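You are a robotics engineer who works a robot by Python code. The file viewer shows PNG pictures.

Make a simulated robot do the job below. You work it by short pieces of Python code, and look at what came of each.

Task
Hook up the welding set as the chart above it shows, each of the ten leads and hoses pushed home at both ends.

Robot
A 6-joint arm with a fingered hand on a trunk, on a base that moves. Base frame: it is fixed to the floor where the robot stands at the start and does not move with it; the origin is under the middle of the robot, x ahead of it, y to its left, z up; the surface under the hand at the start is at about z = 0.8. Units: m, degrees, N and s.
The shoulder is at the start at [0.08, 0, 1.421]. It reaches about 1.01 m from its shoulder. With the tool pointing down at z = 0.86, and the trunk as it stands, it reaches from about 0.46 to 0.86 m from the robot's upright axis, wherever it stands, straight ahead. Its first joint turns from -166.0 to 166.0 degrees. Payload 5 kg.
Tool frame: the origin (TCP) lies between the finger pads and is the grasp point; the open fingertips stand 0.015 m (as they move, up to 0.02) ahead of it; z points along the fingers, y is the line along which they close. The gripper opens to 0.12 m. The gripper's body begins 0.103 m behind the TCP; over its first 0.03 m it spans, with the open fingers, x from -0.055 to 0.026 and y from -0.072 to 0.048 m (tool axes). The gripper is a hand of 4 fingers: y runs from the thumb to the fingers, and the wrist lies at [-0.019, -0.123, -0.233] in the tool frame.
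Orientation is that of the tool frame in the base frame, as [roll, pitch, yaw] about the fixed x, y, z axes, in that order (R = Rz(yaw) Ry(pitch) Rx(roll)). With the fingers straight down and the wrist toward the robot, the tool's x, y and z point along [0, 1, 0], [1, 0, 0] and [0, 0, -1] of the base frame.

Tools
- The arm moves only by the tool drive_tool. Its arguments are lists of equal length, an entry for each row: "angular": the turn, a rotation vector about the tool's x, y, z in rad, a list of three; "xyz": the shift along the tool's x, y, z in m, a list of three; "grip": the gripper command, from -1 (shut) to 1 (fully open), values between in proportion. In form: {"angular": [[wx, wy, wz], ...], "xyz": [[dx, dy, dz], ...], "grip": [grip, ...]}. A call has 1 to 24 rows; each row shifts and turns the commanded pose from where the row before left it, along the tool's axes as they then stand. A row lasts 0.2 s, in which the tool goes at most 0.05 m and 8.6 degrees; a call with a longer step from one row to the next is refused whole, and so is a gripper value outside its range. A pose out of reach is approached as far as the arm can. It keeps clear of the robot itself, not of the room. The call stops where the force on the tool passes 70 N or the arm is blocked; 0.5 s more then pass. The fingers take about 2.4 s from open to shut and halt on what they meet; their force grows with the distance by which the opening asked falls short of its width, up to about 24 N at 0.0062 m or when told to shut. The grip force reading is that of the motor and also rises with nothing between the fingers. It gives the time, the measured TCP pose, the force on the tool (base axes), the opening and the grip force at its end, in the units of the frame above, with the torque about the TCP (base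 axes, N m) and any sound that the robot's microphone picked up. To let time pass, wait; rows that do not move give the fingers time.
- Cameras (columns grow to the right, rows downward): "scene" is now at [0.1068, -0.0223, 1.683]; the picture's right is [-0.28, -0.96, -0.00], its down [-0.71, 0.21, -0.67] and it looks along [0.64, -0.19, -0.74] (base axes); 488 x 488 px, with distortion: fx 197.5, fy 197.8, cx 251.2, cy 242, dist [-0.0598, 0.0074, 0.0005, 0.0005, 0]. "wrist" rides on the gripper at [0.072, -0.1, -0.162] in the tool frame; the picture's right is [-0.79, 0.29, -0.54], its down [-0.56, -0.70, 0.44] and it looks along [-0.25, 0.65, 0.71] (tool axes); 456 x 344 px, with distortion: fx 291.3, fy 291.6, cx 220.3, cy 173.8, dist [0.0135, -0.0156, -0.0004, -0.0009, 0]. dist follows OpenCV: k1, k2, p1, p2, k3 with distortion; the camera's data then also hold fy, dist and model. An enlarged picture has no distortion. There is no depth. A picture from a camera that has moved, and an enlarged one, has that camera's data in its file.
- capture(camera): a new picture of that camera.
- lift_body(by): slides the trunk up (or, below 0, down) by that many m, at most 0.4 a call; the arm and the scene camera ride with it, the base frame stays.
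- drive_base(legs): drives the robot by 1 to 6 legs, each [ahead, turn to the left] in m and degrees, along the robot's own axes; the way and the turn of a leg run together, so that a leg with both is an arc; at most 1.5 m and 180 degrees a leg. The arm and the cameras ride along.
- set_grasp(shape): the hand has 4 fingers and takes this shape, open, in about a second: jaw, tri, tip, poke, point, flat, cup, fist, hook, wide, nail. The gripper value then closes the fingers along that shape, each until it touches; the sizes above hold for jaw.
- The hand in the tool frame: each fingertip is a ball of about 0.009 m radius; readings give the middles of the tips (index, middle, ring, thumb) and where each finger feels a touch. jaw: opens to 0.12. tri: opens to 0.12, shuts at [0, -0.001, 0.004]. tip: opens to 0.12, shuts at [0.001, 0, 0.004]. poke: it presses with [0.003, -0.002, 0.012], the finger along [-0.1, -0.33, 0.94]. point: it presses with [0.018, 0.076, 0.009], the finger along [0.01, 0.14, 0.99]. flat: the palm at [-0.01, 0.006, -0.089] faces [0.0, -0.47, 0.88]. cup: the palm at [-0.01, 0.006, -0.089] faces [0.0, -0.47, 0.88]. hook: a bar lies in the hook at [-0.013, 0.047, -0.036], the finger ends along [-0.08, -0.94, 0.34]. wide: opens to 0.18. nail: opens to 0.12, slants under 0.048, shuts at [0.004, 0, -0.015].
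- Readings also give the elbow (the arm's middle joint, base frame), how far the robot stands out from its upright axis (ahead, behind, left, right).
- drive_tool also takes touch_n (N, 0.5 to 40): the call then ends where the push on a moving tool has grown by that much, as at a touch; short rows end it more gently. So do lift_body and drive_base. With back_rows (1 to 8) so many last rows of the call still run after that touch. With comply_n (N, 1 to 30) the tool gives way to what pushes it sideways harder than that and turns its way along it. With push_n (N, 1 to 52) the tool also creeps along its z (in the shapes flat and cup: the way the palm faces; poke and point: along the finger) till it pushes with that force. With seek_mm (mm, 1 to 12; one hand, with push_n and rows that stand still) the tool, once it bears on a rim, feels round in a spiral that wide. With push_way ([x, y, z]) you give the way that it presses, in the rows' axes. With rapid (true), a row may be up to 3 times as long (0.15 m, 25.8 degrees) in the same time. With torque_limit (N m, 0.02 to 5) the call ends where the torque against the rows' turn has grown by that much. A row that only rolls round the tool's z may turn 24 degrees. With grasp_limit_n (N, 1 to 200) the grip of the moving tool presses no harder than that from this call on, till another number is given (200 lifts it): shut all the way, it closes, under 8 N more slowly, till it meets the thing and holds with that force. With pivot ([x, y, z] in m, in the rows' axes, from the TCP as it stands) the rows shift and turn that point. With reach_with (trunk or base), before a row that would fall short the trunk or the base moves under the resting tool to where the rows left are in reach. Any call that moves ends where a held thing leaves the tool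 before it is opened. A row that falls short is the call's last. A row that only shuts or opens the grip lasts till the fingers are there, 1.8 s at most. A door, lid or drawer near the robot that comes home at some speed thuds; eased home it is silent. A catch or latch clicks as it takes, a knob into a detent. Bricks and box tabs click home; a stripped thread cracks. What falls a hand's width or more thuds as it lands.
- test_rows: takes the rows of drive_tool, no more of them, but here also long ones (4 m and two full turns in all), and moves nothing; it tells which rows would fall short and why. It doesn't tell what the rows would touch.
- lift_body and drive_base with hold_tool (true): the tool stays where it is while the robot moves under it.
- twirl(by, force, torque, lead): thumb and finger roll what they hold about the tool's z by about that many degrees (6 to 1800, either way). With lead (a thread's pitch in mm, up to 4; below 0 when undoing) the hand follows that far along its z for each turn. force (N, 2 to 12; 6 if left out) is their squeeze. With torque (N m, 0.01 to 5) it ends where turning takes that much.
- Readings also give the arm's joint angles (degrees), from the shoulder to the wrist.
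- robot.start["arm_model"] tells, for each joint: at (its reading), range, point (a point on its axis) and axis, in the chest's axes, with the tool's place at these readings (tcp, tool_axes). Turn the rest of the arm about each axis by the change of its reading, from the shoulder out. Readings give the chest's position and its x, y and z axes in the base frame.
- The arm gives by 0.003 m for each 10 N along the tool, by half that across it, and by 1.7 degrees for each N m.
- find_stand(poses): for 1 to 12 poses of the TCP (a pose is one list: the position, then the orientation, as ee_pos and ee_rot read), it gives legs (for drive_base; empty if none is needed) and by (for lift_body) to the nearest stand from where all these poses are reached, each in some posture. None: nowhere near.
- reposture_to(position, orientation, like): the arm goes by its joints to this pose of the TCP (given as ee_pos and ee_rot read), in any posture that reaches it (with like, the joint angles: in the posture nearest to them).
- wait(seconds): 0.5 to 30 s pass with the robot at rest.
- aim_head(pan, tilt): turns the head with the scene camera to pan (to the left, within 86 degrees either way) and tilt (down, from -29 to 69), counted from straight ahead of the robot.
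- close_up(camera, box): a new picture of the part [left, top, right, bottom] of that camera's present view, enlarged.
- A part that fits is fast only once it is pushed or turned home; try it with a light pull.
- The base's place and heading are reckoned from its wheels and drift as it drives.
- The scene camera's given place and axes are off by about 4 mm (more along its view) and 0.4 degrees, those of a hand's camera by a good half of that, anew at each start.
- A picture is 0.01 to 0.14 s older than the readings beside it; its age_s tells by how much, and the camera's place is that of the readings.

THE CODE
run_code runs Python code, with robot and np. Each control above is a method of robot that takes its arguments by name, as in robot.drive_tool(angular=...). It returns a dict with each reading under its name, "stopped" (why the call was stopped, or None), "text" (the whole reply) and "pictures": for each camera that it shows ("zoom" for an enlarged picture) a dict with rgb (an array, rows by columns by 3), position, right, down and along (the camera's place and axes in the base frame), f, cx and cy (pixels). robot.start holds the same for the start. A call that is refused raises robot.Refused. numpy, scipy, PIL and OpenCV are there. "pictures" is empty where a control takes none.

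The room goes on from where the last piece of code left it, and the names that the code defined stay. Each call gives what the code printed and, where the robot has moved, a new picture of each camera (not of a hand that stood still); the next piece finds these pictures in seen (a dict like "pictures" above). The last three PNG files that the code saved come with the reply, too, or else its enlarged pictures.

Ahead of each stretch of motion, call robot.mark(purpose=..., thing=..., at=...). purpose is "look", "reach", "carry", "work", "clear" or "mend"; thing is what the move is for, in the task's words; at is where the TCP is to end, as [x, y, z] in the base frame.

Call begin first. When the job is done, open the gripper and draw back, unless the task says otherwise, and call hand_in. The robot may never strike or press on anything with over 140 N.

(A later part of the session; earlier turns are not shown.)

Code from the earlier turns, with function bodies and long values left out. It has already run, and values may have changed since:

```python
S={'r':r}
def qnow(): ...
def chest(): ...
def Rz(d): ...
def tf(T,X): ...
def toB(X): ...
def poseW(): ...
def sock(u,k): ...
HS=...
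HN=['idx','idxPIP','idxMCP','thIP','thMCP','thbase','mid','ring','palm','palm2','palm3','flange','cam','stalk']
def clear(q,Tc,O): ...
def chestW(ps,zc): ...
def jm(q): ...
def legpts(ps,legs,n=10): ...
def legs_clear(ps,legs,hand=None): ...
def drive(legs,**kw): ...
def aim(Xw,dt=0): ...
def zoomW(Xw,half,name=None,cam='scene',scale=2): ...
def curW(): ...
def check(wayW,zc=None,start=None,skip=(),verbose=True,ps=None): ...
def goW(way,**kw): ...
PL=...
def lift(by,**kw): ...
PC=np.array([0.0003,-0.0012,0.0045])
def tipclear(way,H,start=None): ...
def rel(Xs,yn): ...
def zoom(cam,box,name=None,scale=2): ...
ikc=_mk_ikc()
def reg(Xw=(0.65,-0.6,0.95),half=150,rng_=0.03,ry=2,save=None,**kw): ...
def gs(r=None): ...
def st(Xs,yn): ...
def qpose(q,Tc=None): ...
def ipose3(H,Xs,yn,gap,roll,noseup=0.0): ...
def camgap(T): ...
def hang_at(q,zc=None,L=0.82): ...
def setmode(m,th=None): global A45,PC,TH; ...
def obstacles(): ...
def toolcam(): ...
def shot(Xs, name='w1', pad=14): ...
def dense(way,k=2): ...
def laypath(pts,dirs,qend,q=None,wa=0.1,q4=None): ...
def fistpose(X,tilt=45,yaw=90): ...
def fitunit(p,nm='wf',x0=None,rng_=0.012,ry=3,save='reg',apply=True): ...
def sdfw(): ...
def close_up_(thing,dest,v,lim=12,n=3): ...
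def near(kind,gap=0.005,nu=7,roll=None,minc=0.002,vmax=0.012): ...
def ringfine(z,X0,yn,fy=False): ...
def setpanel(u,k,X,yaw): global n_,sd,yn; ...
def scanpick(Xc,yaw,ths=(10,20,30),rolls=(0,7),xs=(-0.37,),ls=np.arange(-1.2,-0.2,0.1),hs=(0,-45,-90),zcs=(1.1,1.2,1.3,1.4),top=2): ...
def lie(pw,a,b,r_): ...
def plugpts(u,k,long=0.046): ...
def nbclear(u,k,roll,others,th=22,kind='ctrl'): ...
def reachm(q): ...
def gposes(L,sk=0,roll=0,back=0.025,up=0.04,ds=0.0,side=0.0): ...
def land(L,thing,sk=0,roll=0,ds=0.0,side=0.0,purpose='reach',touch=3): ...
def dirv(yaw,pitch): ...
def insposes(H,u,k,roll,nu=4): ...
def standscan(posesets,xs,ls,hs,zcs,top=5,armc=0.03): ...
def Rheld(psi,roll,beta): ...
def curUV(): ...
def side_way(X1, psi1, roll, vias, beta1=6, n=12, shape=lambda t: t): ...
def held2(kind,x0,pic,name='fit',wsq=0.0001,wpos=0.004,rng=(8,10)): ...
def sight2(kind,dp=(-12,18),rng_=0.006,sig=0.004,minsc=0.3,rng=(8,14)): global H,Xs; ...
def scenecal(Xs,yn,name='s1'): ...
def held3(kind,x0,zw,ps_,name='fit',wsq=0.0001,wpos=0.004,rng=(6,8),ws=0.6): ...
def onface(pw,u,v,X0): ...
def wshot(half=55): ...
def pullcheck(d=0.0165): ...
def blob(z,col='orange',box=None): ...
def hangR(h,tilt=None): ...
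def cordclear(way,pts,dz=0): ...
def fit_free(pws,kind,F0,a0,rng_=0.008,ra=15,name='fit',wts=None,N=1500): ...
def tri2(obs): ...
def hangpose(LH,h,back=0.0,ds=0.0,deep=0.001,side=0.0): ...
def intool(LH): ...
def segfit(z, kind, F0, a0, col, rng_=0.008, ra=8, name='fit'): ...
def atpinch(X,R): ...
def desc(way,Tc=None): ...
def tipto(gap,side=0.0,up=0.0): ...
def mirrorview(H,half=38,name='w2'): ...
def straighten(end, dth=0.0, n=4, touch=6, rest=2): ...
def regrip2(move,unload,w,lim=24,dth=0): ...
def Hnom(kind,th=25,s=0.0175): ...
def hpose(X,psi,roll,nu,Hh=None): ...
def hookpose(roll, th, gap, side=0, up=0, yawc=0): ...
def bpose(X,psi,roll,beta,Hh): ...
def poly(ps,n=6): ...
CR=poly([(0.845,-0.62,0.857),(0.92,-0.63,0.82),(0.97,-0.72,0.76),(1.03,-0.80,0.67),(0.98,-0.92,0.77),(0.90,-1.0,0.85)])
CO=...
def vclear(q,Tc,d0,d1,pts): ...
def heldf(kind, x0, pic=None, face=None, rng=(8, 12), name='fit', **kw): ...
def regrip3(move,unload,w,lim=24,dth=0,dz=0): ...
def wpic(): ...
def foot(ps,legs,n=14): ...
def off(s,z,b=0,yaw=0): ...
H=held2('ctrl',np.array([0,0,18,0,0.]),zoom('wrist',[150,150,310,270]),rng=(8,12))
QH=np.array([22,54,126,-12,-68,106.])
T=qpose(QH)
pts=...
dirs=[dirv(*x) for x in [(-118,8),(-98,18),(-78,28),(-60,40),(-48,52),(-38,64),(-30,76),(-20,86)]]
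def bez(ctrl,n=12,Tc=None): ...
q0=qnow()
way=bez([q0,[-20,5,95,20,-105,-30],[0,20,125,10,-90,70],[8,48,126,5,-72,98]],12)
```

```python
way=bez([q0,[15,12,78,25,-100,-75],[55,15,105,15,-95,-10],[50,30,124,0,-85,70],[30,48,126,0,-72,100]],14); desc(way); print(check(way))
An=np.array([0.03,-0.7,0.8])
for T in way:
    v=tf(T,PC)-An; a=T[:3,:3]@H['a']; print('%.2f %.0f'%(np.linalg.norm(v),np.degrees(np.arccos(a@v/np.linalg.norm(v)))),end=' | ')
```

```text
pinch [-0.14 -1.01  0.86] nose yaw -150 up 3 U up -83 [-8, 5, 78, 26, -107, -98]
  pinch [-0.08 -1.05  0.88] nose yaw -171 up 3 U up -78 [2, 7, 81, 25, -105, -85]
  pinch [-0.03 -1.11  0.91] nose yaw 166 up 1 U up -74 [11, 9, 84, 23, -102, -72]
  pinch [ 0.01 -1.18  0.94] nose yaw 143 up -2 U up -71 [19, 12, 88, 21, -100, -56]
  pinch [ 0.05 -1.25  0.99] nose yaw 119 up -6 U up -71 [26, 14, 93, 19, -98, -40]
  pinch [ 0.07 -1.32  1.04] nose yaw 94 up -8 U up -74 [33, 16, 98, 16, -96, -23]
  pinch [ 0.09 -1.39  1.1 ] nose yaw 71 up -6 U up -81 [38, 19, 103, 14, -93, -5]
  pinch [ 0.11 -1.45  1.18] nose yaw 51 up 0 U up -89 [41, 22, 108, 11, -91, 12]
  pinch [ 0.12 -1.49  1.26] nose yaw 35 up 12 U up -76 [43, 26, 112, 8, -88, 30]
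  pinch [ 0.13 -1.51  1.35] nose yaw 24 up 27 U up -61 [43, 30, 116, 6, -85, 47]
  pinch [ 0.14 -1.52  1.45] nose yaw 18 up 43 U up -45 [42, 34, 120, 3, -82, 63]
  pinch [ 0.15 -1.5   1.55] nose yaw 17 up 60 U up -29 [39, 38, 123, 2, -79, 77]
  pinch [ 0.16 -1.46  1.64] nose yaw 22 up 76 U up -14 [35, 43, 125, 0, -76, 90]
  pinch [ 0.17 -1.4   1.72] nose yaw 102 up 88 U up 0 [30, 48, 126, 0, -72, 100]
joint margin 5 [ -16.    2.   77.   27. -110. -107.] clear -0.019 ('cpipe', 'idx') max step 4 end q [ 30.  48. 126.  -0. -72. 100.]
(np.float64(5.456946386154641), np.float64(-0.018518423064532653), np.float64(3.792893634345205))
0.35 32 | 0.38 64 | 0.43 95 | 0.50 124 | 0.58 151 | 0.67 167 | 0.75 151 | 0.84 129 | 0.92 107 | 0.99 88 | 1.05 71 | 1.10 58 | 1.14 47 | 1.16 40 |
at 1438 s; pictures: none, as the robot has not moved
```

```python
def pull_ang(way,An):
    for T in way:
        v=tf(T,PC)-An; a=T[:3,:3]@H['a']; print('%.2f %.0f'%(np.linalg.norm(v),np.degrees(np.arccos(a@v/np.linalg.norm(v)))),end=' | ')
    print()
way=bez([q0,[-50,12,80,25,-100,-75],[-85,18,102,10,-95,0],[-70,30,122,-15,-85,75],[-45,48,126,-10,-72,102]],14); desc(way); print(check(way)); pull_ang(way,An)
```

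```text
pinch [-0.19 -0.92  0.86] nose yaw -132 up 3 U up -83 [-27, 5, 79, 26, -107, -97]
  pinch [-0.18 -0.87  0.88] nose yaw -135 up 3 U up -77 [-36, 7, 81, 24, -105, -84]
  pinch [-0.19 -0.8   0.91] nose yaw -141 up 1 U up -72 [-44, 10, 84, 22, -102, -70]
  pinch [-0.21 -0.74  0.95] nose yaw -150 up -3 U up -68 [-52, 12, 88, 19, -100, -54]
  pinch [-0.22 -0.68  0.99] nose yaw -161 up -7 U up -68 [-58, 15, 92, 15, -98, -36]
  pinch [-0.24 -0.62  1.04] nose yaw -176 up -10 U up -71 [-63, 18, 97, 11, -96, -19]
  pinch [-0.24 -0.57  1.1 ] nose yaw 167 up -9 U up -78 [-66, 20, 101, 7, -93, 0]
  pinch [-0.23 -0.53  1.17] nose yaw 150 up -2 U up -88 [-67, 23, 106, 3, -91, 18]
  pinch [-0.21 -0.5   1.26] nose yaw 135 up 10 U up -78 [-67, 27, 111, -1, -88, 35]
  pinch [-0.17 -0.49  1.35] nose yaw 122 up 25 U up -63 [-66, 30, 115, -5, -85, 52]
  pinch [-0.12 -0.5   1.45] nose yaw 111 up 42 U up -46 [-62, 34, 119, -8, -82, 68]
  pinch [-0.06 -0.54  1.54] nose yaw 102 up 60 U up -29 [-58, 38, 122, -10, -79, 81]
  pinch [-0.01 -0.59  1.64] nose yaw 96 up 76 U up -14 [-52, 43, 124, -11, -76, 93]
  pinch [ 0.04 -0.66  1.72] nose yaw -174 up 88 U up 1 [-45, 48, 126, -10, -72, 102]
joint margin 6 [ -19.    2.   77.   27. -109. -106.] clear 0.161 ('table', 'palm3') max step 5 end q [-45.  48. 126. -10. -72. 102.]
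(np.float64(5.732093929047807), np.float64(0.16075437884324068), np.float64(4.5723850722619375))
0.32 8 | 0.28 16 | 0.27 27 | 0.28 40 | 0.32 49 | 0.37 54 | 0.42 55 | 0.49 52 | 0.55 46 | 0.62 38 | 0.69 28 | 0.77 17 | 0.84 7 | 0.92 3 |
at 1438 s; pictures: none, as the robot has not moved
```

```python
way=bez([q0,[-48,10,66,22,-98,-62],[-82,12,78,10,-92,45],[-72,24,126,-8,-88,98],[-45,48,126,-10,-72,102]],14); desc(way); print(check(way)); pull_ang(way,An)
```

```text
pinch [-0.21 -0.94  0.84] nose yaw -136 up 9 U up -78 [-26, 4, 75, 26, -107, -93]
  pinch [-0.22 -0.9   0.85] nose yaw -144 up 14 U up -69 [-35, 6, 74, 23, -104, -75]
  pinch [-0.24 -0.85  0.86] nose yaw -156 up 15 U up -60 [-43, 8, 74, 21, -101, -56]
  pinch [-0.25 -0.8   0.87] nose yaw -170 up 11 U up -55 [-50, 10, 76, 18, -99, -35]
  pinch [-0.26 -0.74  0.9 ] nose yaw 176 up 5 U up -53 [-56, 12, 80, 15, -97, -15]
  pinch [-0.27 -0.68  0.94] nose yaw 160 up 1 U up -56 [-61, 14, 84, 12, -94, 6]
  pinch [-0.26 -0.61  0.99] nose yaw 143 up 1 U up -63 [-65, 16, 90, 8, -92, 26]
  pinch [-0.25 -0.55  1.07] nose yaw 127 up 7 U up -69 [-67, 19, 96, 5, -90, 44]
  pinch [-0.22 -0.51  1.16] nose yaw 113 up 18 U up -67 [-67, 22, 103, 1, -88, 60]
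  pinch [-0.18 -0.49  1.27] nose yaw 101 up 33 U up -56 [-66, 26, 110, -2, -86, 74]
  pinch [-0.12 -0.49  1.39] nose yaw 89 up 48 U up -41 [-63, 31, 116, -5, -83, 85]
  pinch [-0.07 -0.53  1.51] nose yaw 79 up 64 U up -25 [-58, 36, 121, -7, -80, 94]
  pinch [-0.01 -0.59  1.62] nose yaw 70 up 79 U up -11 [-52, 42, 125, -9, -76, 99]
  pinch [ 0.04 -0.66  1.72] nose yaw -174 up 88 U up 1 [-45, 48, 126, -10, -72, 102]
joint margin 6 [ -20.    2.   77.   27. -109. -104.] clear 0.160 ('table', 'palm3') max step 7 end q [-45.  48. 126. -10. -72. 102.]
(np.float64(6.051759847937959), np.float64(0.15992492267414496), np.float64(7.303258815122447))
0.34 2 | 0.32 6 | 0.31 7 | 0.31 10 | 0.31 18 | 0.33 29 | 0.36 37 | 0.41 40 | 0.48 39 | 0.56 34 | 0.64 26 | 0.74 17 | 0.83 7 | 0.92 3 |
at 1438 s; pictures: none, as the robot has not moved
```

```python
way=bez([q0,[-44,14,68,22,-99,-62],[-66,18,80,10,-94,45],[-56,27,126,-8,-88,98],[-38,48,126,-10,-72,102]],14); desc(way); ck=check(way); pull_ang(way,An)
if ck and ck[0]>3 and ck[1]>0.02:
    robot.mark(purpose='carry',thing='grey lead',at=toB(way[-1][:3,3]).tolist())
    r=goW(way,vmax=0.045,wmax=8.4); gs()
    H=held2('ctrl',H['x'],zoom('wrist',[150,150,310,270]),rng=(10,20))
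```

```text
pinch [-0.19 -0.94  0.85] nose yaw -137 up 8 U up -79 [-25, 5, 75, 26, -107, -93]
  pinch [-0.19 -0.9   0.86] nose yaw -147 up 12 U up -70 [-32, 8, 75, 23, -104, -75]
  pinch [-0.19 -0.85  0.88] nose yaw -161 up 12 U up -63 [-38, 11, 75, 21, -102, -56]
  pinch [-0.18 -0.79  0.9 ] nose yaw -176 up 8 U up -58 [-43, 13, 78, 18, -100, -35]
  pinch [-0.18 -0.74  0.93] nose yaw 168 up 3 U up -57 [-48, 15, 81, 15, -98, -15]
  pinch [-0.17 -0.68  0.98] nose yaw 150 up 0 U up -61 [-51, 18, 86, 12, -96, 6]
  pinch [-0.14 -0.62  1.04] nose yaw 132 up 2 U up -67 [-53, 20, 91, 8, -93, 26]
  pinch [-0.11 -0.58  1.11] nose yaw 115 up 9 U up -72 [-54, 23, 97, 5, -91, 44]
  pinch [-0.08 -0.55  1.21] nose yaw 101 up 21 U up -67 [-54, 26, 104, 1, -89, 60]
  pinch [-0.04 -0.54  1.31] nose yaw 89 up 35 U up -54 [-53, 29, 110, -2, -86, 74]
  pinch [ 0.01 -0.56  1.42] nose yaw 78 up 51 U up -39 [-50, 33, 116, -5, -83, 85]
  pinch [ 0.04 -0.6   1.53] nose yaw 69 up 66 U up -24 [-47, 37, 121, -7, -80, 94]
  pinch [ 0.07 -0.66  1.63] nose yaw 62 up 79 U up -10 [-43, 42, 125, -9, -76, 99]
  pinch [ 0.09 -0.72  1.72] nose yaw 179 up 88 U up 1 [-38, 48, 126, -10, -72, 102]
joint margin 6 [ -19.    3.   77.   27. -109. -104.] clear 0.154 ('table', 'palm2') max step 7 end q [-38.  48. 126. -10. -72. 102.]
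0.33 5 | 0.30 9 | 0.27 15 | 0.26 24 | 0.25 36 | 0.27 47 | 0.30 53 | 0.37 53 | 0.45 48 | 0.54 38 | 0.64 28 | 0.74 17 | 0.83 7 | 0.92 6 | 
stopped: None | time_s: 1445.8 | ee_pos: [0.4815, 0.2102, 1.725] | ee_rot: [-5.5, -73.9, -140.1] | force: [0.2, 0.0, -1.4] | torque: [-0.03, 0.01, -0.04] | grip_width: 0.0115 | gripper_force: 13.2 | joint angles: [-37.7, 48.7, 0.0, 126.2, -9.4, -73.1, 101.9] | robot x, y, heading: [-0.2355, 0.1951, -32.1] | stands out: [0.644, 0.296, 0.412, 0.338]
  err mm [-0.6503 -0.7388  1.7909] deg 0.5
  grip 1445.8 0.0115 13.2 [0.0053, 0.0129, -0.0137] [0.0035, -0.0187, -0.0172] ([0.0051, 0.0084, -0.0149], [0.0047, -0.0113, -0.0165])
held2 [-1.  -0.7 16.6  1.4 -0.2] score 0.69 tip [ 0.0347 -0.0017 -0.0052] next [(0.69, 1, 0), (0.69, -1, 4), (0.69, -1, 4), (0.68, -2, 6), (0.68, -2, 7)]
at 1446 s; pictures: scene, wrist, fit.png
```

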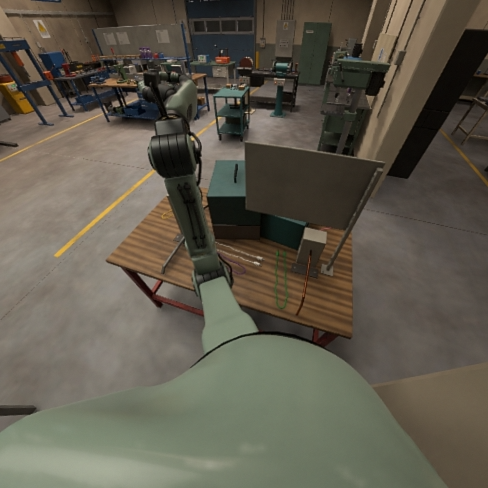

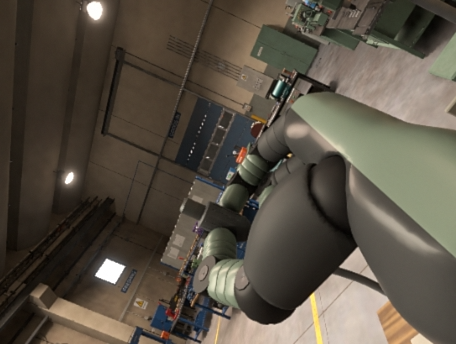

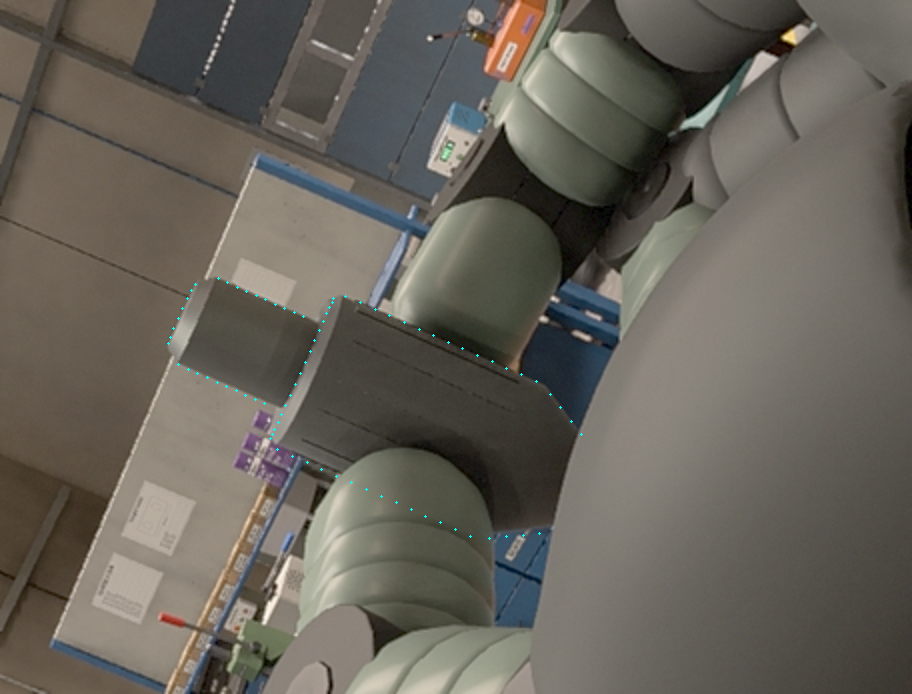

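```python
z=zoomW((0.1,-0.72,0.95),70,'a1',scale=2)
print(poseW())
```

```text
[-0.4882 -1.1245  2.2007]
at 1449 s; pictures: a1.png
```

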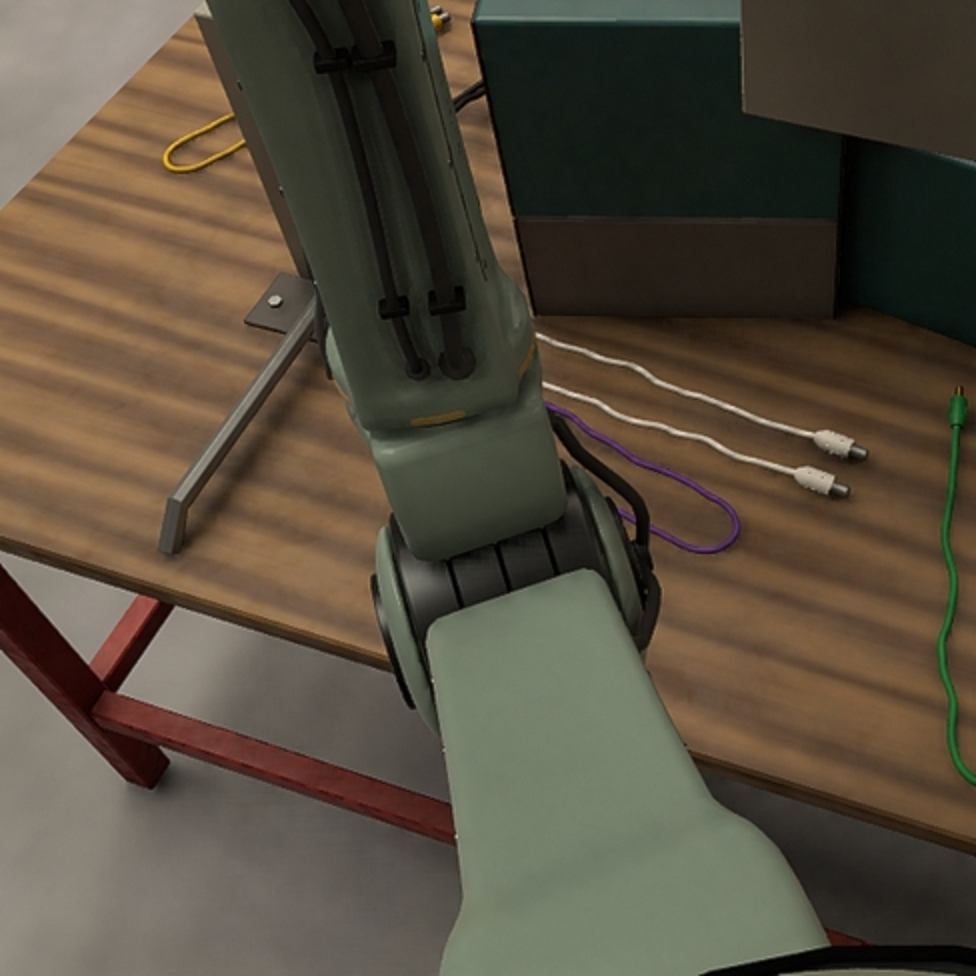

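```python
robot.mark(purpose='carry',thing='grey lead to power source FEEDER',at=toB(sock('ps','FEEDER')+Rz(16.5)[:,0]*0.03).tolist())
r=drive([[0.04,55]],hold_tool=True); print(qnow().round(0)); gs()
ps=poseW(); Lg=[[0.1,90-ps[2]],[0.98,0],[0.76,-90],[0.72,0]]; print(foot(ps,Lg)); print(legs_clear(ps,Lg,hang_at(qnow(),L=0.88)))
aim((0.2,-0.2,0.9)); z=zoomW(tf(curW(),PC)-[0,0,0.6],130,'a1',scale=2)
```

```text
stopped: None | time_s: 1457.1 | ee_pos: [0.482, 0.2127, 1.7242] | force: [-0.7, -0.5, -1.2] | robot x, y, heading: [-0.1965, 0.193, 23.1]
  W [-0.4548 -1.1043 57.4007]
[ 28.  47. 134.   1. -79. 101.]
  grip 1457.1 0.0115 13.3 [0.0053, 0.0129, -0.0137] [0.0035, -0.0187, -0.0172] ([0.0054, 0.0077, -0.0158], [0.0032, -0.0108, -0.0159])
({'table': [0.01, 0.09, 0.08, 0.12], 'pillar': [0.08, 0.36, 1.29, 1.72]}, array([0.777, 0.454, 0.   ]))
(np.float64(0.4199067801959713), np.float64(0.05048817077717639))
at 1459 s; pictures: scene, wrist, a1.png
```

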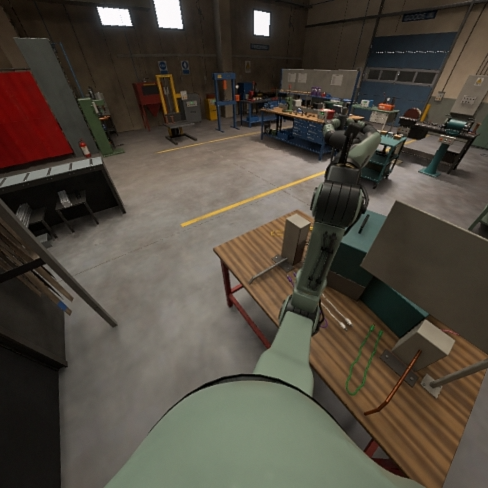

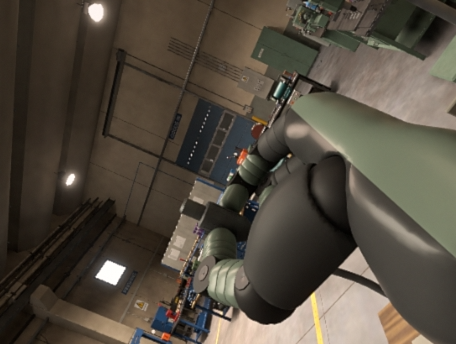

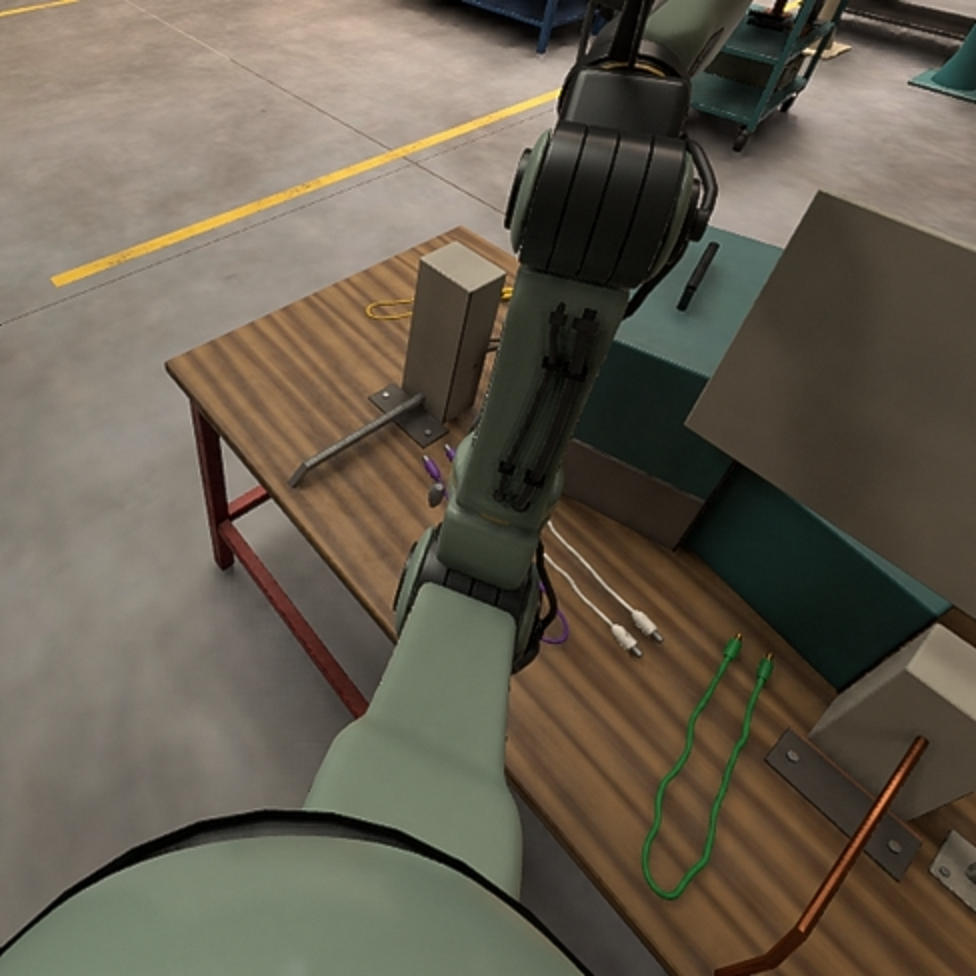

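```python
Lg=[[0.05,90-ps[2]],[1.04,0],[0.78,-90],[0.72,0]]; print(legpts(ps,Lg,1),legs_clear(ps,Lg,hang_at(qnow(),L=0.88)))
r=drive(Lg); gs(); aim((0.6,-0.5,0.9))
reg((0.55,-0.55,0.9),half=120,rng_=0.08,ry=4,save='reg')
```

```text
[[-0.4409 -1.057  90.    ]
 [-0.4409 -0.017  90.    ]
 [ 0.0556  0.4796  0.    ]
 [ 0.7756  0.4796  0.    ]] (np.float64(0.43845943741595517), np.float64(0.054999079614860114))
stopped: None | time_s: 1484.6 | ee_pos: [2.049, 0.1693, 1.7245] | force: [0.2, 1.0, -0.6] | robot x, y, heading: [1.6858, 0.7403, -36.7]
  W [ 0.7917  0.4086 -2.3993]
  grip 1484.6 0.0113 13.1 [0.0053, 0.0129, -0.0137] [0.0035, -0.0187, -0.0172] ([0.005, 0.0083, -0.0158], [0.0037, -0.0114, -0.0155])
register [-0.003   0.042   1.4787] score 0.6
  at [ 0.7868  0.4498 -0.9206]
at 1487 s; pictures: scene, wrist, reg.png
```

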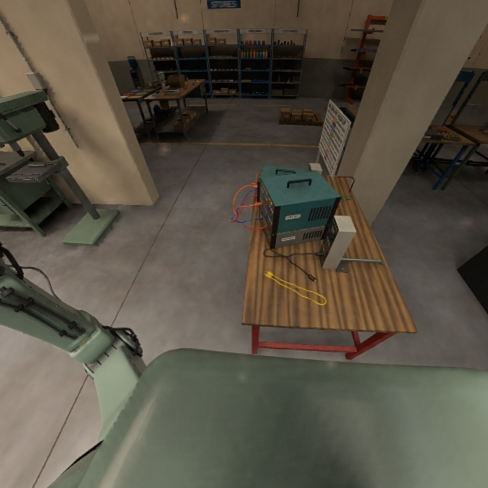

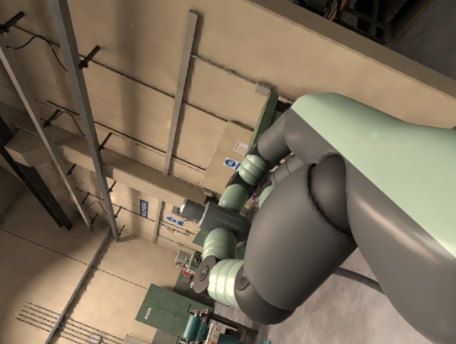

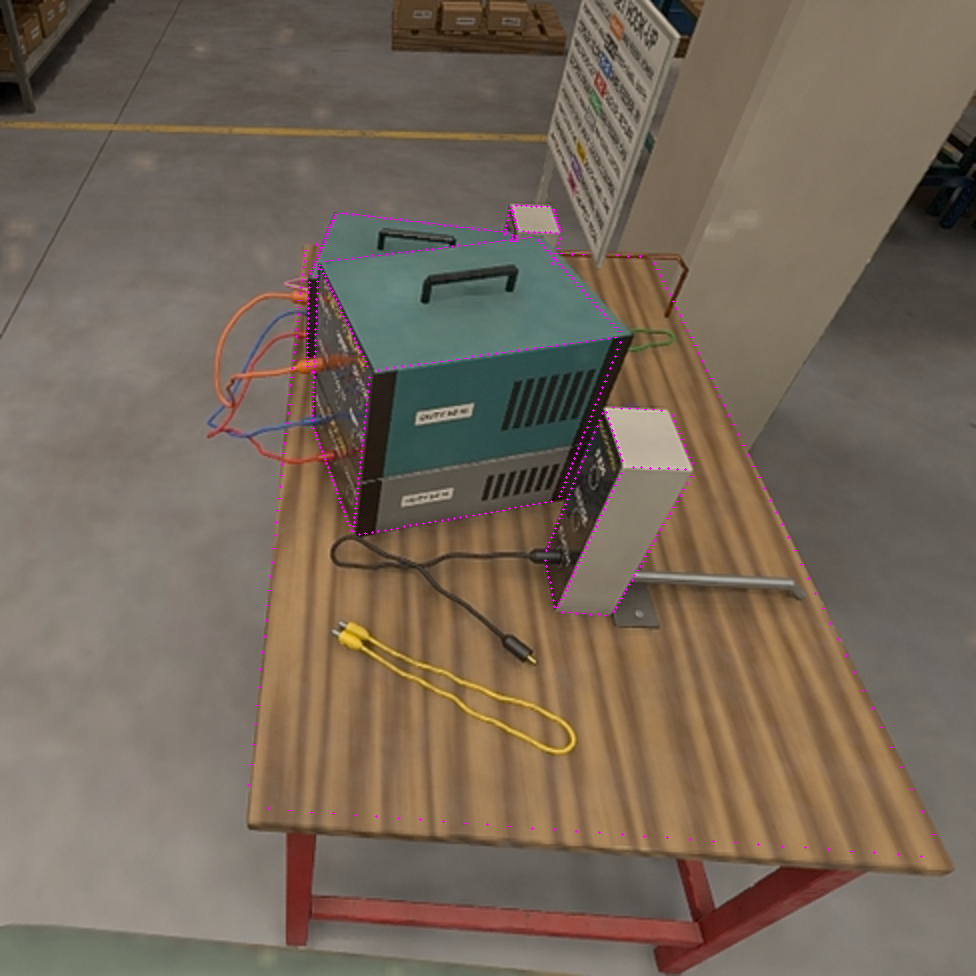

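```python
ps=poseW(); Lg=[[0.14,0.9],[0.94,-89],[0.08,0]]; print(legpts(ps,Lg,1),legs_clear(ps,Lg,hang_at(qnow(),L=0.88)))
r=drive(Lg); gs(); aim((0.8,-0.7,0.95))
reg((0.65,-0.7,0.95),half=110,rng_=0.08,ry=4,save='reg')
H=held2('ctrl',H['x'],zoom('wrist',[150,150,310,270]),rng=(10,20))
```

```text
[[  0.9268   0.4486  -0.0206]
 [  1.5316  -0.1462 -89.0206]
 [  1.533   -0.2262 -89.0206]] (np.float64(0.4486834741424332), np.float64(0.3350796268602058))
stopped: None | time_s: 1504.3 | ee_pos: [1.3222, -0.6096, 1.7262] | force: [0.3, 0.7, -0.2] | robot x, y, heading: [1.892, -0.2434, -126.1]
  W [  1.5292  -0.2278 -90.3206]
  grip 1504.3 0.011 12.7 [0.0054, 0.0135, -0.015] [0.0035, -0.0187, -0.0172] ([0.0047, 0.0075, -0.0145], [0.0039, -0.0107, -0.0164])
register [ 0.0195 -0.024   0.7665] score 0.73
  at [  1.5478  -0.2507 -89.6541]
held2 [-0.7 -1.9 16.3 -5.4  7.2] score 0.58 tip [ 0.0347 -0.0045 -0.0077] next [(0.58, -3, 3), (0.58, -3, 3), (0.58, -3, 3), (0.58, -3, 3), (0.57, -3, 3)]
at 1509 s; pictures: scene, wrist, reg.png, fit.png
```

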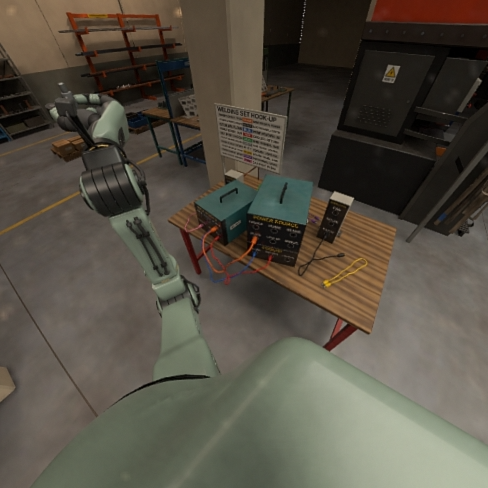

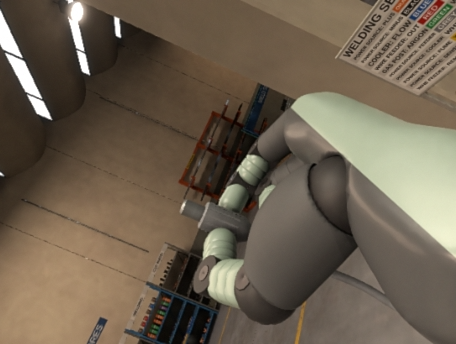

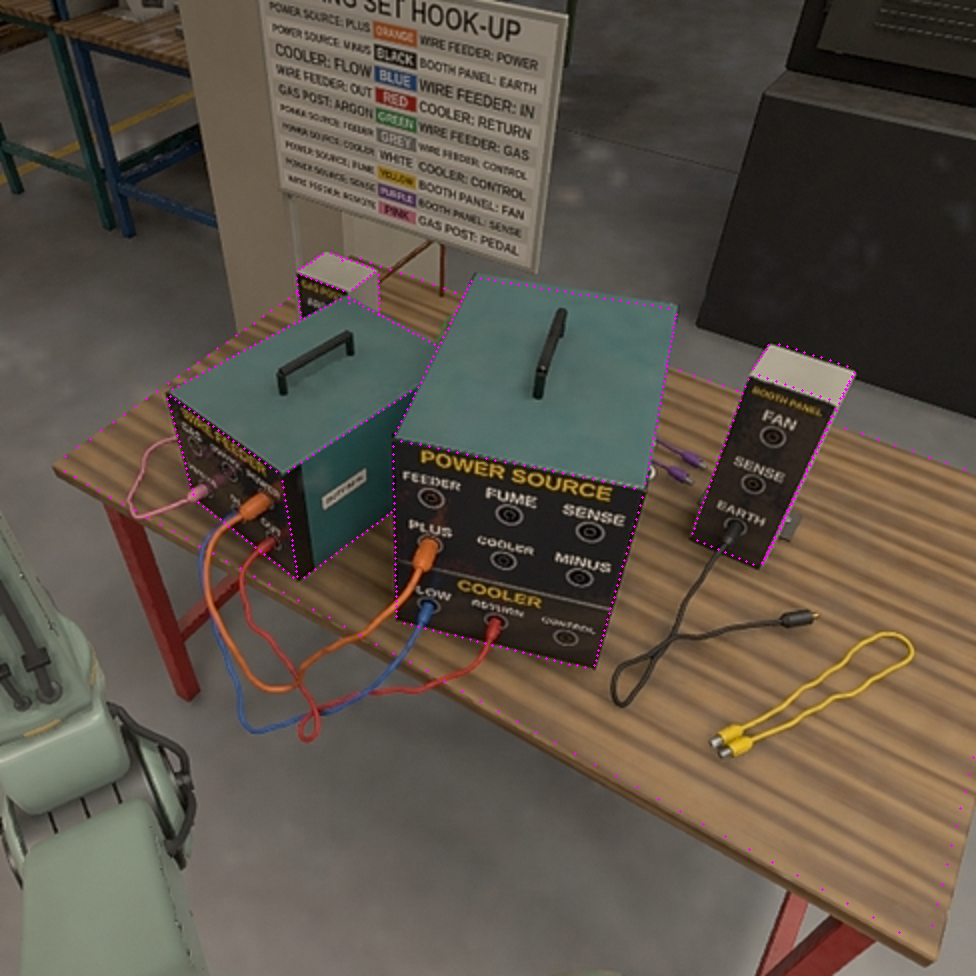

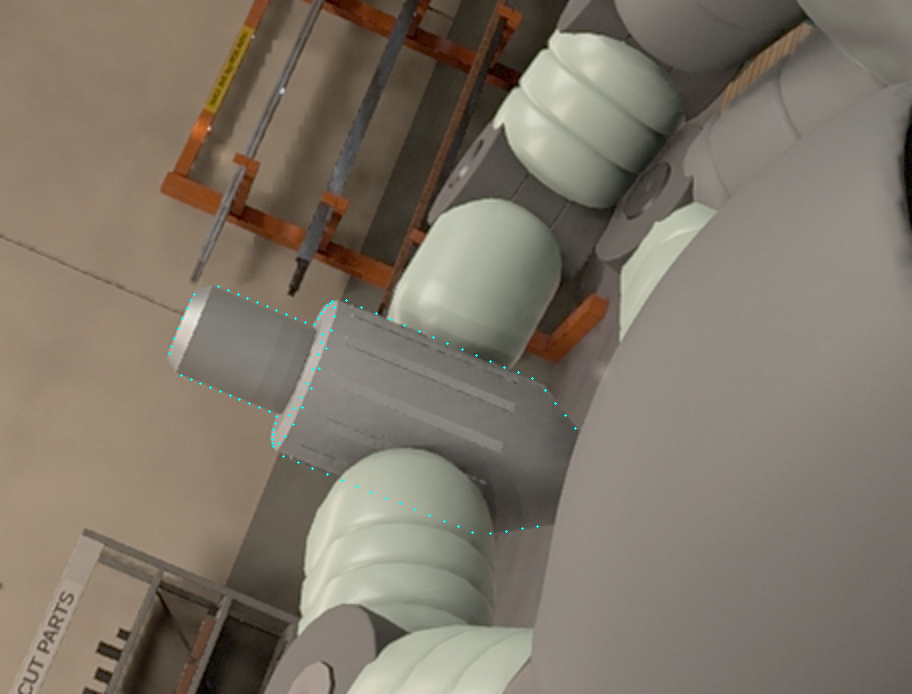

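```python
def Hsk(kind,th,yaw,s=0.0165):
    a=np.array([np.cos(np.radians(th)),np.tan(np.radians(yaw)),np.sin(np.radians(th))]); a/=np.linalg.norm(a); F=PC+a*s
    return dict(F=F,a=a,tip=F+a*PL[kind]['pin'],kind=kind,x=np.array([0,0,s*1000,yaw,TH-th]))
Xs=sock('ps','FEEDER'); yn=16.5; n_=Rz(yn)[:,0]; sd=Rz(yn)[:,1]
Tc=S['WB']@chest(); O=obstacles()
for Hh,nm in ((H,'now'),(Hsk('ctrl',10,-14),'skewed')):
  for roll in (50,65,78,90):
    o=[]
    for gap in (0.03,0.0,-0.009):
        T=ipose3(Hh,Xs,yn,gap,roll,0); q=ikc(np.linalg.inv(Tc)@T)
        if q is None: o.append('unreach'); continue
        c=clear(q,Tc,O); o.append('%s m%.0f %.3f %s %s'%(q.round(0).astype(int).tolist() if gap==0 else '',jm(q),c[0],c[1],c[2]))
    print(nm,roll,' | '.join(o),'camz %.3f'%camgap(T)[1])
print(list(zip(HN,HS.round(3).tolist())))
```

```text
now 50  m26 0.042 plug ps PLUS idx | unreach | unreach camz 1.257
now 65  m23 0.032 plug ps PLUS idx | unreach | unreach camz 1.236
now 78  m11 0.026 plug ps PLUS idx | unreach | unreach camz 1.208
now 90 unreach | unreach | unreach camz 1.176
skewed 50  m3 0.041 ps thMCP | unreach | unreach camz 1.250
skewed 65 unreach | unreach | unreach camz 1.228
skewed 78 unreach | unreach | unreach camz 1.200
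skewed 90 unreach | unreach | unreach camz 1.169
[('idx', [0.003, 0.043, -0.02, 0.011]), ('idxPIP', [0.006, 0.055, -0.045, 0.012]), ('idxMCP', [0.012, 0.035, -0.085, 0.017]), ('thIP', [0.002, -0.039, -0.03, 0.012]), ('thMCP', [0.005, -0.047, -0.07, 0.018]), ('thbase', [0.005, -0.04, -0.11, 0.024]), ('mid', [-0.014, 0.03, -0.04, 0.012]), ('ring', [-0.036, 0.028, -0.05, 0.012]), ('palm', [-0.015, 0.01, -0.1, 0.04]), ('palm2', [-0.04, 0.02, -0.09, 0.02]), ('palm3', [-0.015, -0.03, -0.125, 0.042]), ('flange', [-0.019, -0.08, -0.177, 0.047]), ('cam', [0.074, -0.105, -0.167, 0.019]), ('stalk', [0.03, -0.09, -0.17, 0.015])]
at 1509 s; pictures: none, as the robot has not moved
```

```python
for zc in (1.35,1.42,1.48):
 Tc=S['WB']@chest(); Tc[2,3]=zc; print('zc',zc)
 for Hh,nm in ((H,'now'),(Hsk('ctrl',10,-14),'skewed')):
  for roll in (60,70,80):
    o=[]
    for gap in (0.03,0.0,-0.009):
        T=ipose3(Hh,Xs,yn,gap,roll,0); q=ikc(np.linalg.inv(Tc)@T)
        if q is None: o.append('unreach'); continue
        c=clear(q,Tc,O); o.append('%s m%.0f %.3f %s %s'%(q.round(0).astype(int).tolist() if gap==0 else '',jm(q),c[0],c[1],c[2]))
    print(nm,roll,' | '.join(o))
```

```text
zc 1.35
now 60  m6 0.035 plug ps PLUS idx | [69, 64, 47, 22, -103, 113] m12 0.019 ps thMCP |  m15 0.010 ps thMCP
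now 70  m9 0.030 plug ps PLUS idx | [72, 62, 47, 32, -100, 112] m15 0.019 ps thMCP |  m17 0.010 ps thMCP
now 80  m13 0.026 plug ps PLUS idx | [75, 61, 45, 42, -97, 111] m18 0.019 ps thMCP |  m20 0.010 ps thMCP
skewed 60  m5 0.037 plug ps PLUS idx | [69, 71, 32, 21, -102, 117] m13 0.011 ps thMCP |  m8 0.002 ps thMCP
skewed 70  m7 0.032 plug ps PLUS idx | [72, 69, 33, 31, -100, 115] m15 0.011 ps thMCP |  m9 0.002 ps thMCP
skewed 80  m10 0.017 ps cam | [74, 68, 30, 41, -97, 112] m16 0.011 ps thMCP |  m2 0.002 ps thMCP
zc 1.42
now 60  m13 0.035 plug ps PLUS idx | [69, 61, 42, 21, -95, 110] m20 0.019 ps thMCP |  m22 0.010 ps thMCP
now 70  m16 0.030 plug ps PLUS idx | [72, 60, 41, 31, -92, 108] m23 0.019 ps thMCP |  m21 0.010 ps thMCP
now 80  m20 0.026 plug ps PLUS idx | [75, 59, 36, 42, -89, 104] m22 0.019 ps thMCP |  m15 0.010 ps thMCP
skewed 60  m12 0.037 plug ps PLUS idx | [69, 70, 23, 21, -92, 113] m9 0.011 ps thMCP | unreach
skewed 70  m14 0.032 plug ps PLUS idx | [72, 70, 20, 31, -89, 109] m6 0.011 ps thMCP | unreach
skewed 80  m17 0.017 ps cam | unreach | unreach
zc 1.48
now 60  m21 0.035 plug ps PLUS idx | [69, 60, 33, 21, -86, 107] m19 0.019 ps thMCP |  m10 0.010 ps thMCP
now 70  m24 0.030 plug ps PLUS idx | [72, 60, 29, 32, -83, 102] m15 0.019 ps thMCP | unreach
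now 80  m27 0.026 plug ps PLUS idx | unreach | unreach
skewed 60  m20 0.037 plug ps PLUS idx | unreach | unreach
skewed 70  m22 0.032 plug ps PLUS idx | unreach | unreach
skewed 80  m16 0.017 ps cam | unreach | unreach
at 1509 s; pictures: none, as the robot has not moved
```

```python
pe=poseW()+[0,0,-40]; Tc=chestW(pe,1.44); print(ikc(np.linalg.inv(chestW(pe,1.55))@curW()).round(0))
for Hh,nm in ((H,'now'),(Hsk('ctrl',10,-14),'skewed')):
  for roll in (65,75):
    print(nm,roll,[None if q is None else q.round(0).astype(int).tolist() for q in [ikc(np.linalg.inv(Tc)@ipose3(Hh,Xs,yn,g,roll,0)) for g in (0.04,-0.015)]])
r=drive([[0,-40]],hold_tool=True); lift(-0.11); print(qnow().round(0)); gs()
aim((0.85,-0.7,1.0)); reg((0.65,-0.7,0.95),half=110,rng_=0.03,ry=2,save='reg')
```

```text
[-21.  47. 135.  -8. -80. 101.]
now 65 [[27, 44, 71, 27, -104, 118], [28, 53, 52, 26, -96, 113]]
now 75 [[30, 42, 70, 37, -100, 117], [31, 52, 50, 36, -93, 111]]
skewed 65 [[27, 48, 64, 27, -108, 123], [27, 59, 41, 26, -97, 117]]
skewed 75 [[30, 46, 63, 37, -104, 122], [30, 58, 39, 36, -94, 114]]
stopped: None | time_s: 1517.1 | ee_pos: [1.3252, -0.6181, 1.7241] | force: [-0.3, -0.2, -0.4] | robot x, y, heading: [1.8928, -0.2421, -165.5]
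  W [   1.5477   -0.2494 -128.9541]
stopped: None | time_s: 1519.1 | ee_pos: [1.3253, -0.6175, 1.6151] | chest position: [1.89, -0.2425, 1.4395]
[-21.  47. 135.  -8. -79. 101.]
  grip 1519.1 0.0112 13.3 [0.0054, 0.0135, -0.015] [0.0035, -0.0197, -0.0171] ([0.0052, 0.0082, -0.0149], [0.004, -0.0115, -0.0161])
register [-0.0027  0.0016  0.3645] score 0.721
  at [   1.5446   -0.2473 -128.5896]
at 1521 s; pictures: scene, wrist, reg.png
```

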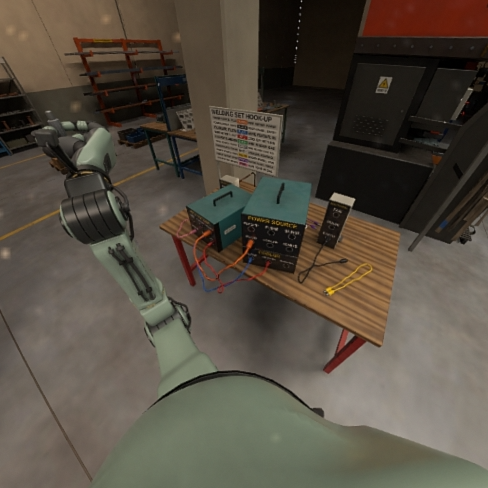

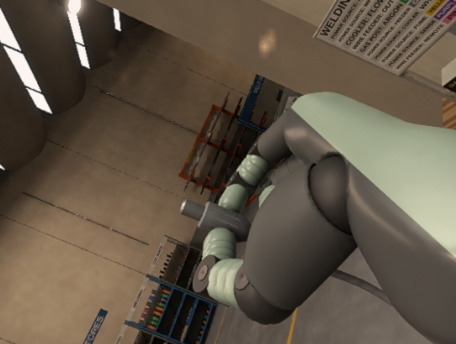

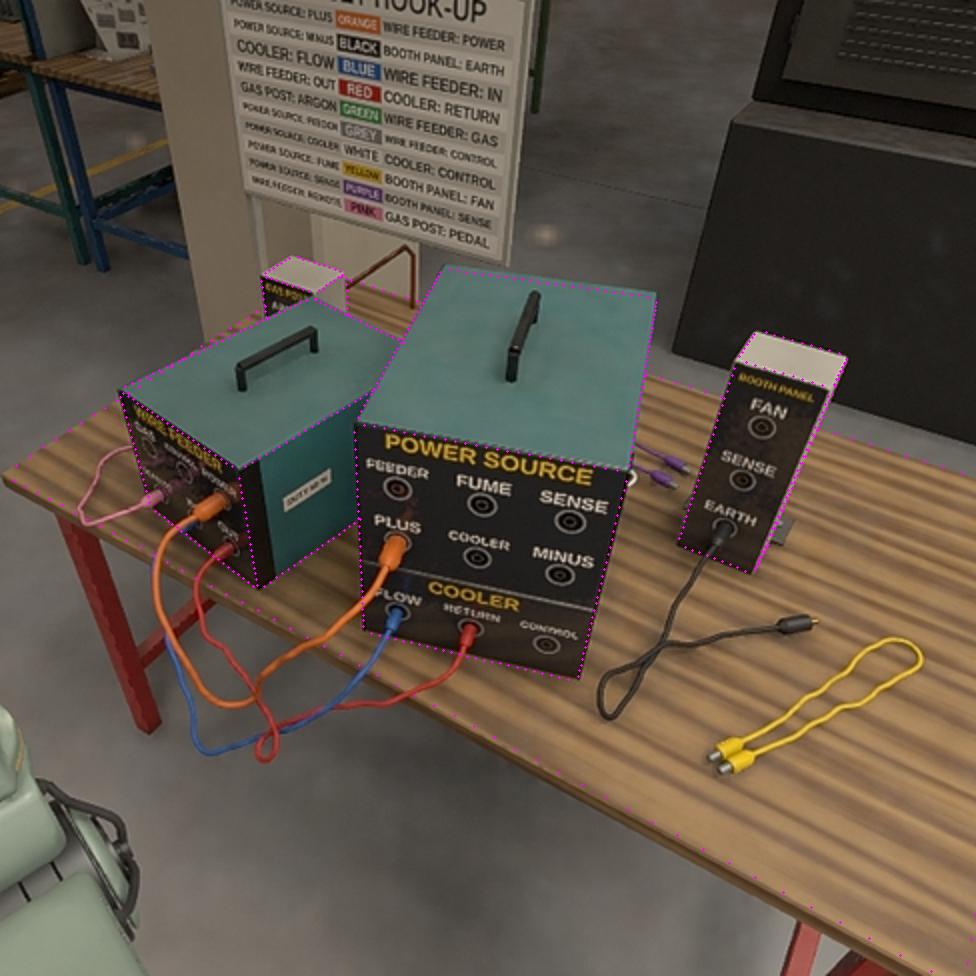

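```python
S['roll']=72; Xs=sock('ps','FEEDER')
Tg=ipose3(H,Xs,yn,0.04,72,0); Tc=S['WB']@chest(); qg=ikc(np.linalg.inv(Tc)@Tg); print(qg.round(0))
q0=qnow()
way=bez([q0,[-16,28,125,0,-88,106],[0,22,98,18,-104,118],qg],12); desc(way); print(check(way))
```

```text
[  30.   42.   72.   34. -102.  118.]
  pinch [ 1.3  -0.9   1.54] nose yaw -132 up 88 U up -1 [-19, 43, 132, -5, -82, 102]
  pinch [ 1.27 -0.92  1.47] nose yaw -125 up 78 U up -8 [-18, 39, 128, -3, -84, 104]
  pinch [ 1.25 -0.93  1.39] nose yaw -126 up 67 U up -14 [-15, 35, 124, 0, -87, 106]
  pinch [ 1.23 -0.94  1.32] nose yaw -128 up 57 U up -20 [-12, 33, 120, 3, -90, 108]
  pinch [ 1.2  -0.93  1.25] nose yaw -131 up 47 U up -24 [-9, 31, 115, 6, -92, 109]
  pinch [ 1.17 -0.91  1.19] nose yaw -134 up 37 U up -27 [-5, 30, 109, 10, -95, 111]
  pinch [ 1.14 -0.89  1.14] nose yaw -138 up 28 U up -28 [0, 30, 104, 14, -97, 113]
  pinch [ 1.11 -0.87  1.1 ] nose yaw -142 up 20 U up -28 [5, 30, 98, 18, -99, 115]
  pinch [ 1.07 -0.83  1.07] nose yaw -147 up 13 U up -27 [10, 32, 91, 22, -101, 116]
  pinch [ 1.02 -0.8   1.06] nose yaw -152 up 7 U up -25 [16, 34, 85, 26, -102, 117]
  pinch [ 0.97 -0.76  1.06] nose yaw -158 up 2 U up -22 [23, 37, 78, 30, -102, 118]
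  pinch [ 0.9  -0.7   1.08] nose yaw -163 up 0 U up -18 [30, 42, 72, 34, -102, 118]
joint margin 0 [-21.  46. 135.  -7. -80. 101.] clear 0.033 ('plug ps PLUS', 'idx') max step 2 end q [  30.   42.   72.   34. -102.  118.]
(np.float64(0.3390744378868362), np.float64(0.03334779292067043), np.float64(2.3613630910971324))
at 1521 s; pictures: none, as the robot has not moved
```

```python
way=bez([q0,[-14,29,125,0,-88,106],[8,29,102,20,-104,118],qg],12); print([tf(T,PC).round(2).tolist() for T in way[6:]]); ck=check(way); print(cordclear(way,np.vstack([CO,CR]))); tipclear(way,H)
if ck and ck[1]>0.015:
    robot.mark(purpose='carry',thing='grey lead to power source FEEDER',at=toB(ipose3(H,Xs,yn,-0.015,72,0)[:3,3]).tolist())
    r=goW(way,vmax=0.04,wmax=6,quiet=True); print(r['stopped'],r['time_s']); gs()
    sight2('ctrl',rng_=0.008,rng=(12,14)); print('  off model',(Rz(-yn)@(Xs-sock('ps','FEEDER'))*1000).round(1)); gs()
```

```text
[[1.09, -0.88, 1.19], [1.06, -0.85, 1.15], [1.02, -0.82, 1.12], [0.98, -0.78, 1.1], [0.94, -0.75, 1.08], [0.9, -0.7, 1.08]]
joint margin 0 [-21.  47. 135.  -7. -80. 101.] clear 0.033 ('plug ps PLUS', 'idx') max step 3 end q [  30.   42.   72.   34. -102.  118.]
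0.051
tip clear 0.040 ps 79 / 80
None 1525.8
  grip 1525.8 0.0112 13.0 [0.005, 0.0125, -0.0137] [0.0029, -0.0183, -0.0171] ([0.0043, 0.0081, -0.0144], [0.003, -0.0106, -0.0162])
ring [ 0.8344 -0.7249  1.0737] shift (out,side,up) mm [ 0.4  1.6 -2.1] score 0.67
ringfine [ 0.8346 -0.7262  1.0722] shift (out,side,up) [-0.2 -1.3 -1.5] yaw 16.5 n 108 rms 0.22
held2 [-0.2 -1.7 17.3 -5.6  8. ] score 0.76 tip [ 0.035  -0.0046 -0.008 ] next [(0.76, -6, 8), (0.76, -6, 8), (0.76, -6, 8), (0.76, -6, 8), (0.76, -6, 8)]
  th_eff 10
tip gap/side/up mm [42.6  1.4  2.2] axis side/up deg [0.5 0.4]
  off model [ 0.2  0.4 -3.6]
  grip 1525.8 0.0112 13.0 [0.005, 0.0125, -0.0137] [0.0029, -0.0183, -0.0171] ([0.0043, 0.0081, -0.0144], [0.003, -0.0106, -0.0162])
at 1526 s; pictures: scene, wrist, fit.png
```

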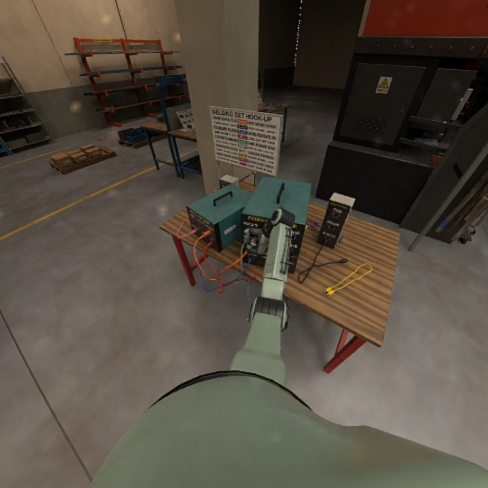

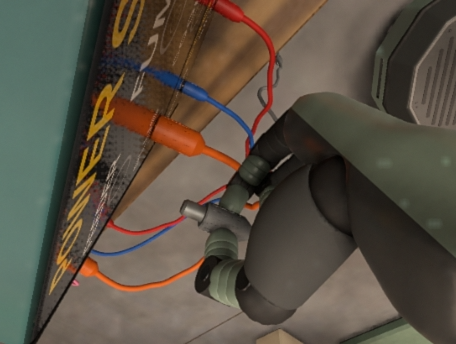

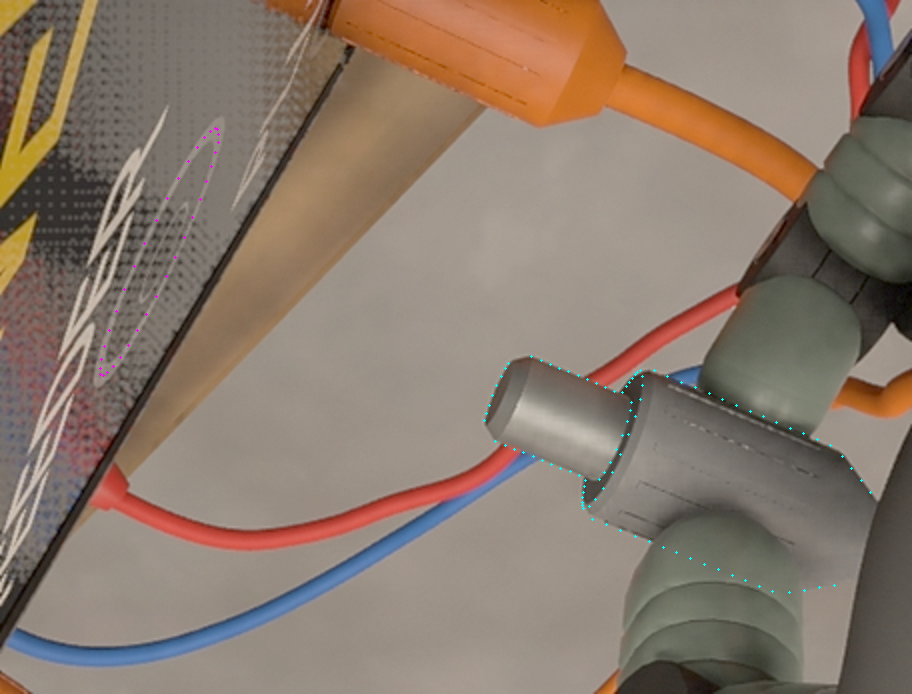

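```python
Xs=Xs+[0,0.0005,0.0006]
T=ipose3(H,Xs,yn,0.006,72,0); ck=check([T]); print(camgap(T))
if ck and ck[0]>3 and ck[1]>0.005:
    r=goW([T],vmax=0.018,wmax=5,quiet=True,nmin=2); print(r['stopped'],r['time_s']); gs()
    z=shot(Xs); H=held2('ctrl',H['x'],z,name='fit',rng=(8,10)); rel(Xs,yn); st(Xs,yn)
```

```text
joint margin 15 [  31.   44.   66.   34. -100.  116.] clear 0.023 ('plug ps PLUS', 'idx') max step 7 end q [ 31.  48.  60.  33. -98. 114.]
(np.float64(-0.014466430447656796), np.float64(1.2181585965406174))
None 1529.6
  grip 1529.6 0.0119 13.4 [0.005, 0.0133, -0.0149] [0.0043, -0.0189, -0.0174] ([0.0043, 0.0083, -0.015], [0.004, -0.01, -0.016])
held2 [-1.3 -1.  17.2 -6.5 13.4] score 0.38 tip [ 0.036  -0.0058 -0.012 ] next [(0.38, -7, 14), (0.35, 2, 0), (0.35, 0, 2), (0.34, 3, 0), (0.32, -5, 15)]
tip gap/side/up mm [4.6 5.3 3.5] axis side/up deg [5.2 2.6]
  F(out,side,up) [ 0.9  0.8 -0.2] M [0.004 0.067 0.029] pinch [36.9  3.7  1.2] camgap -0.015 heard None
at 1530 s; pictures: scene, wrist, fit.png
```

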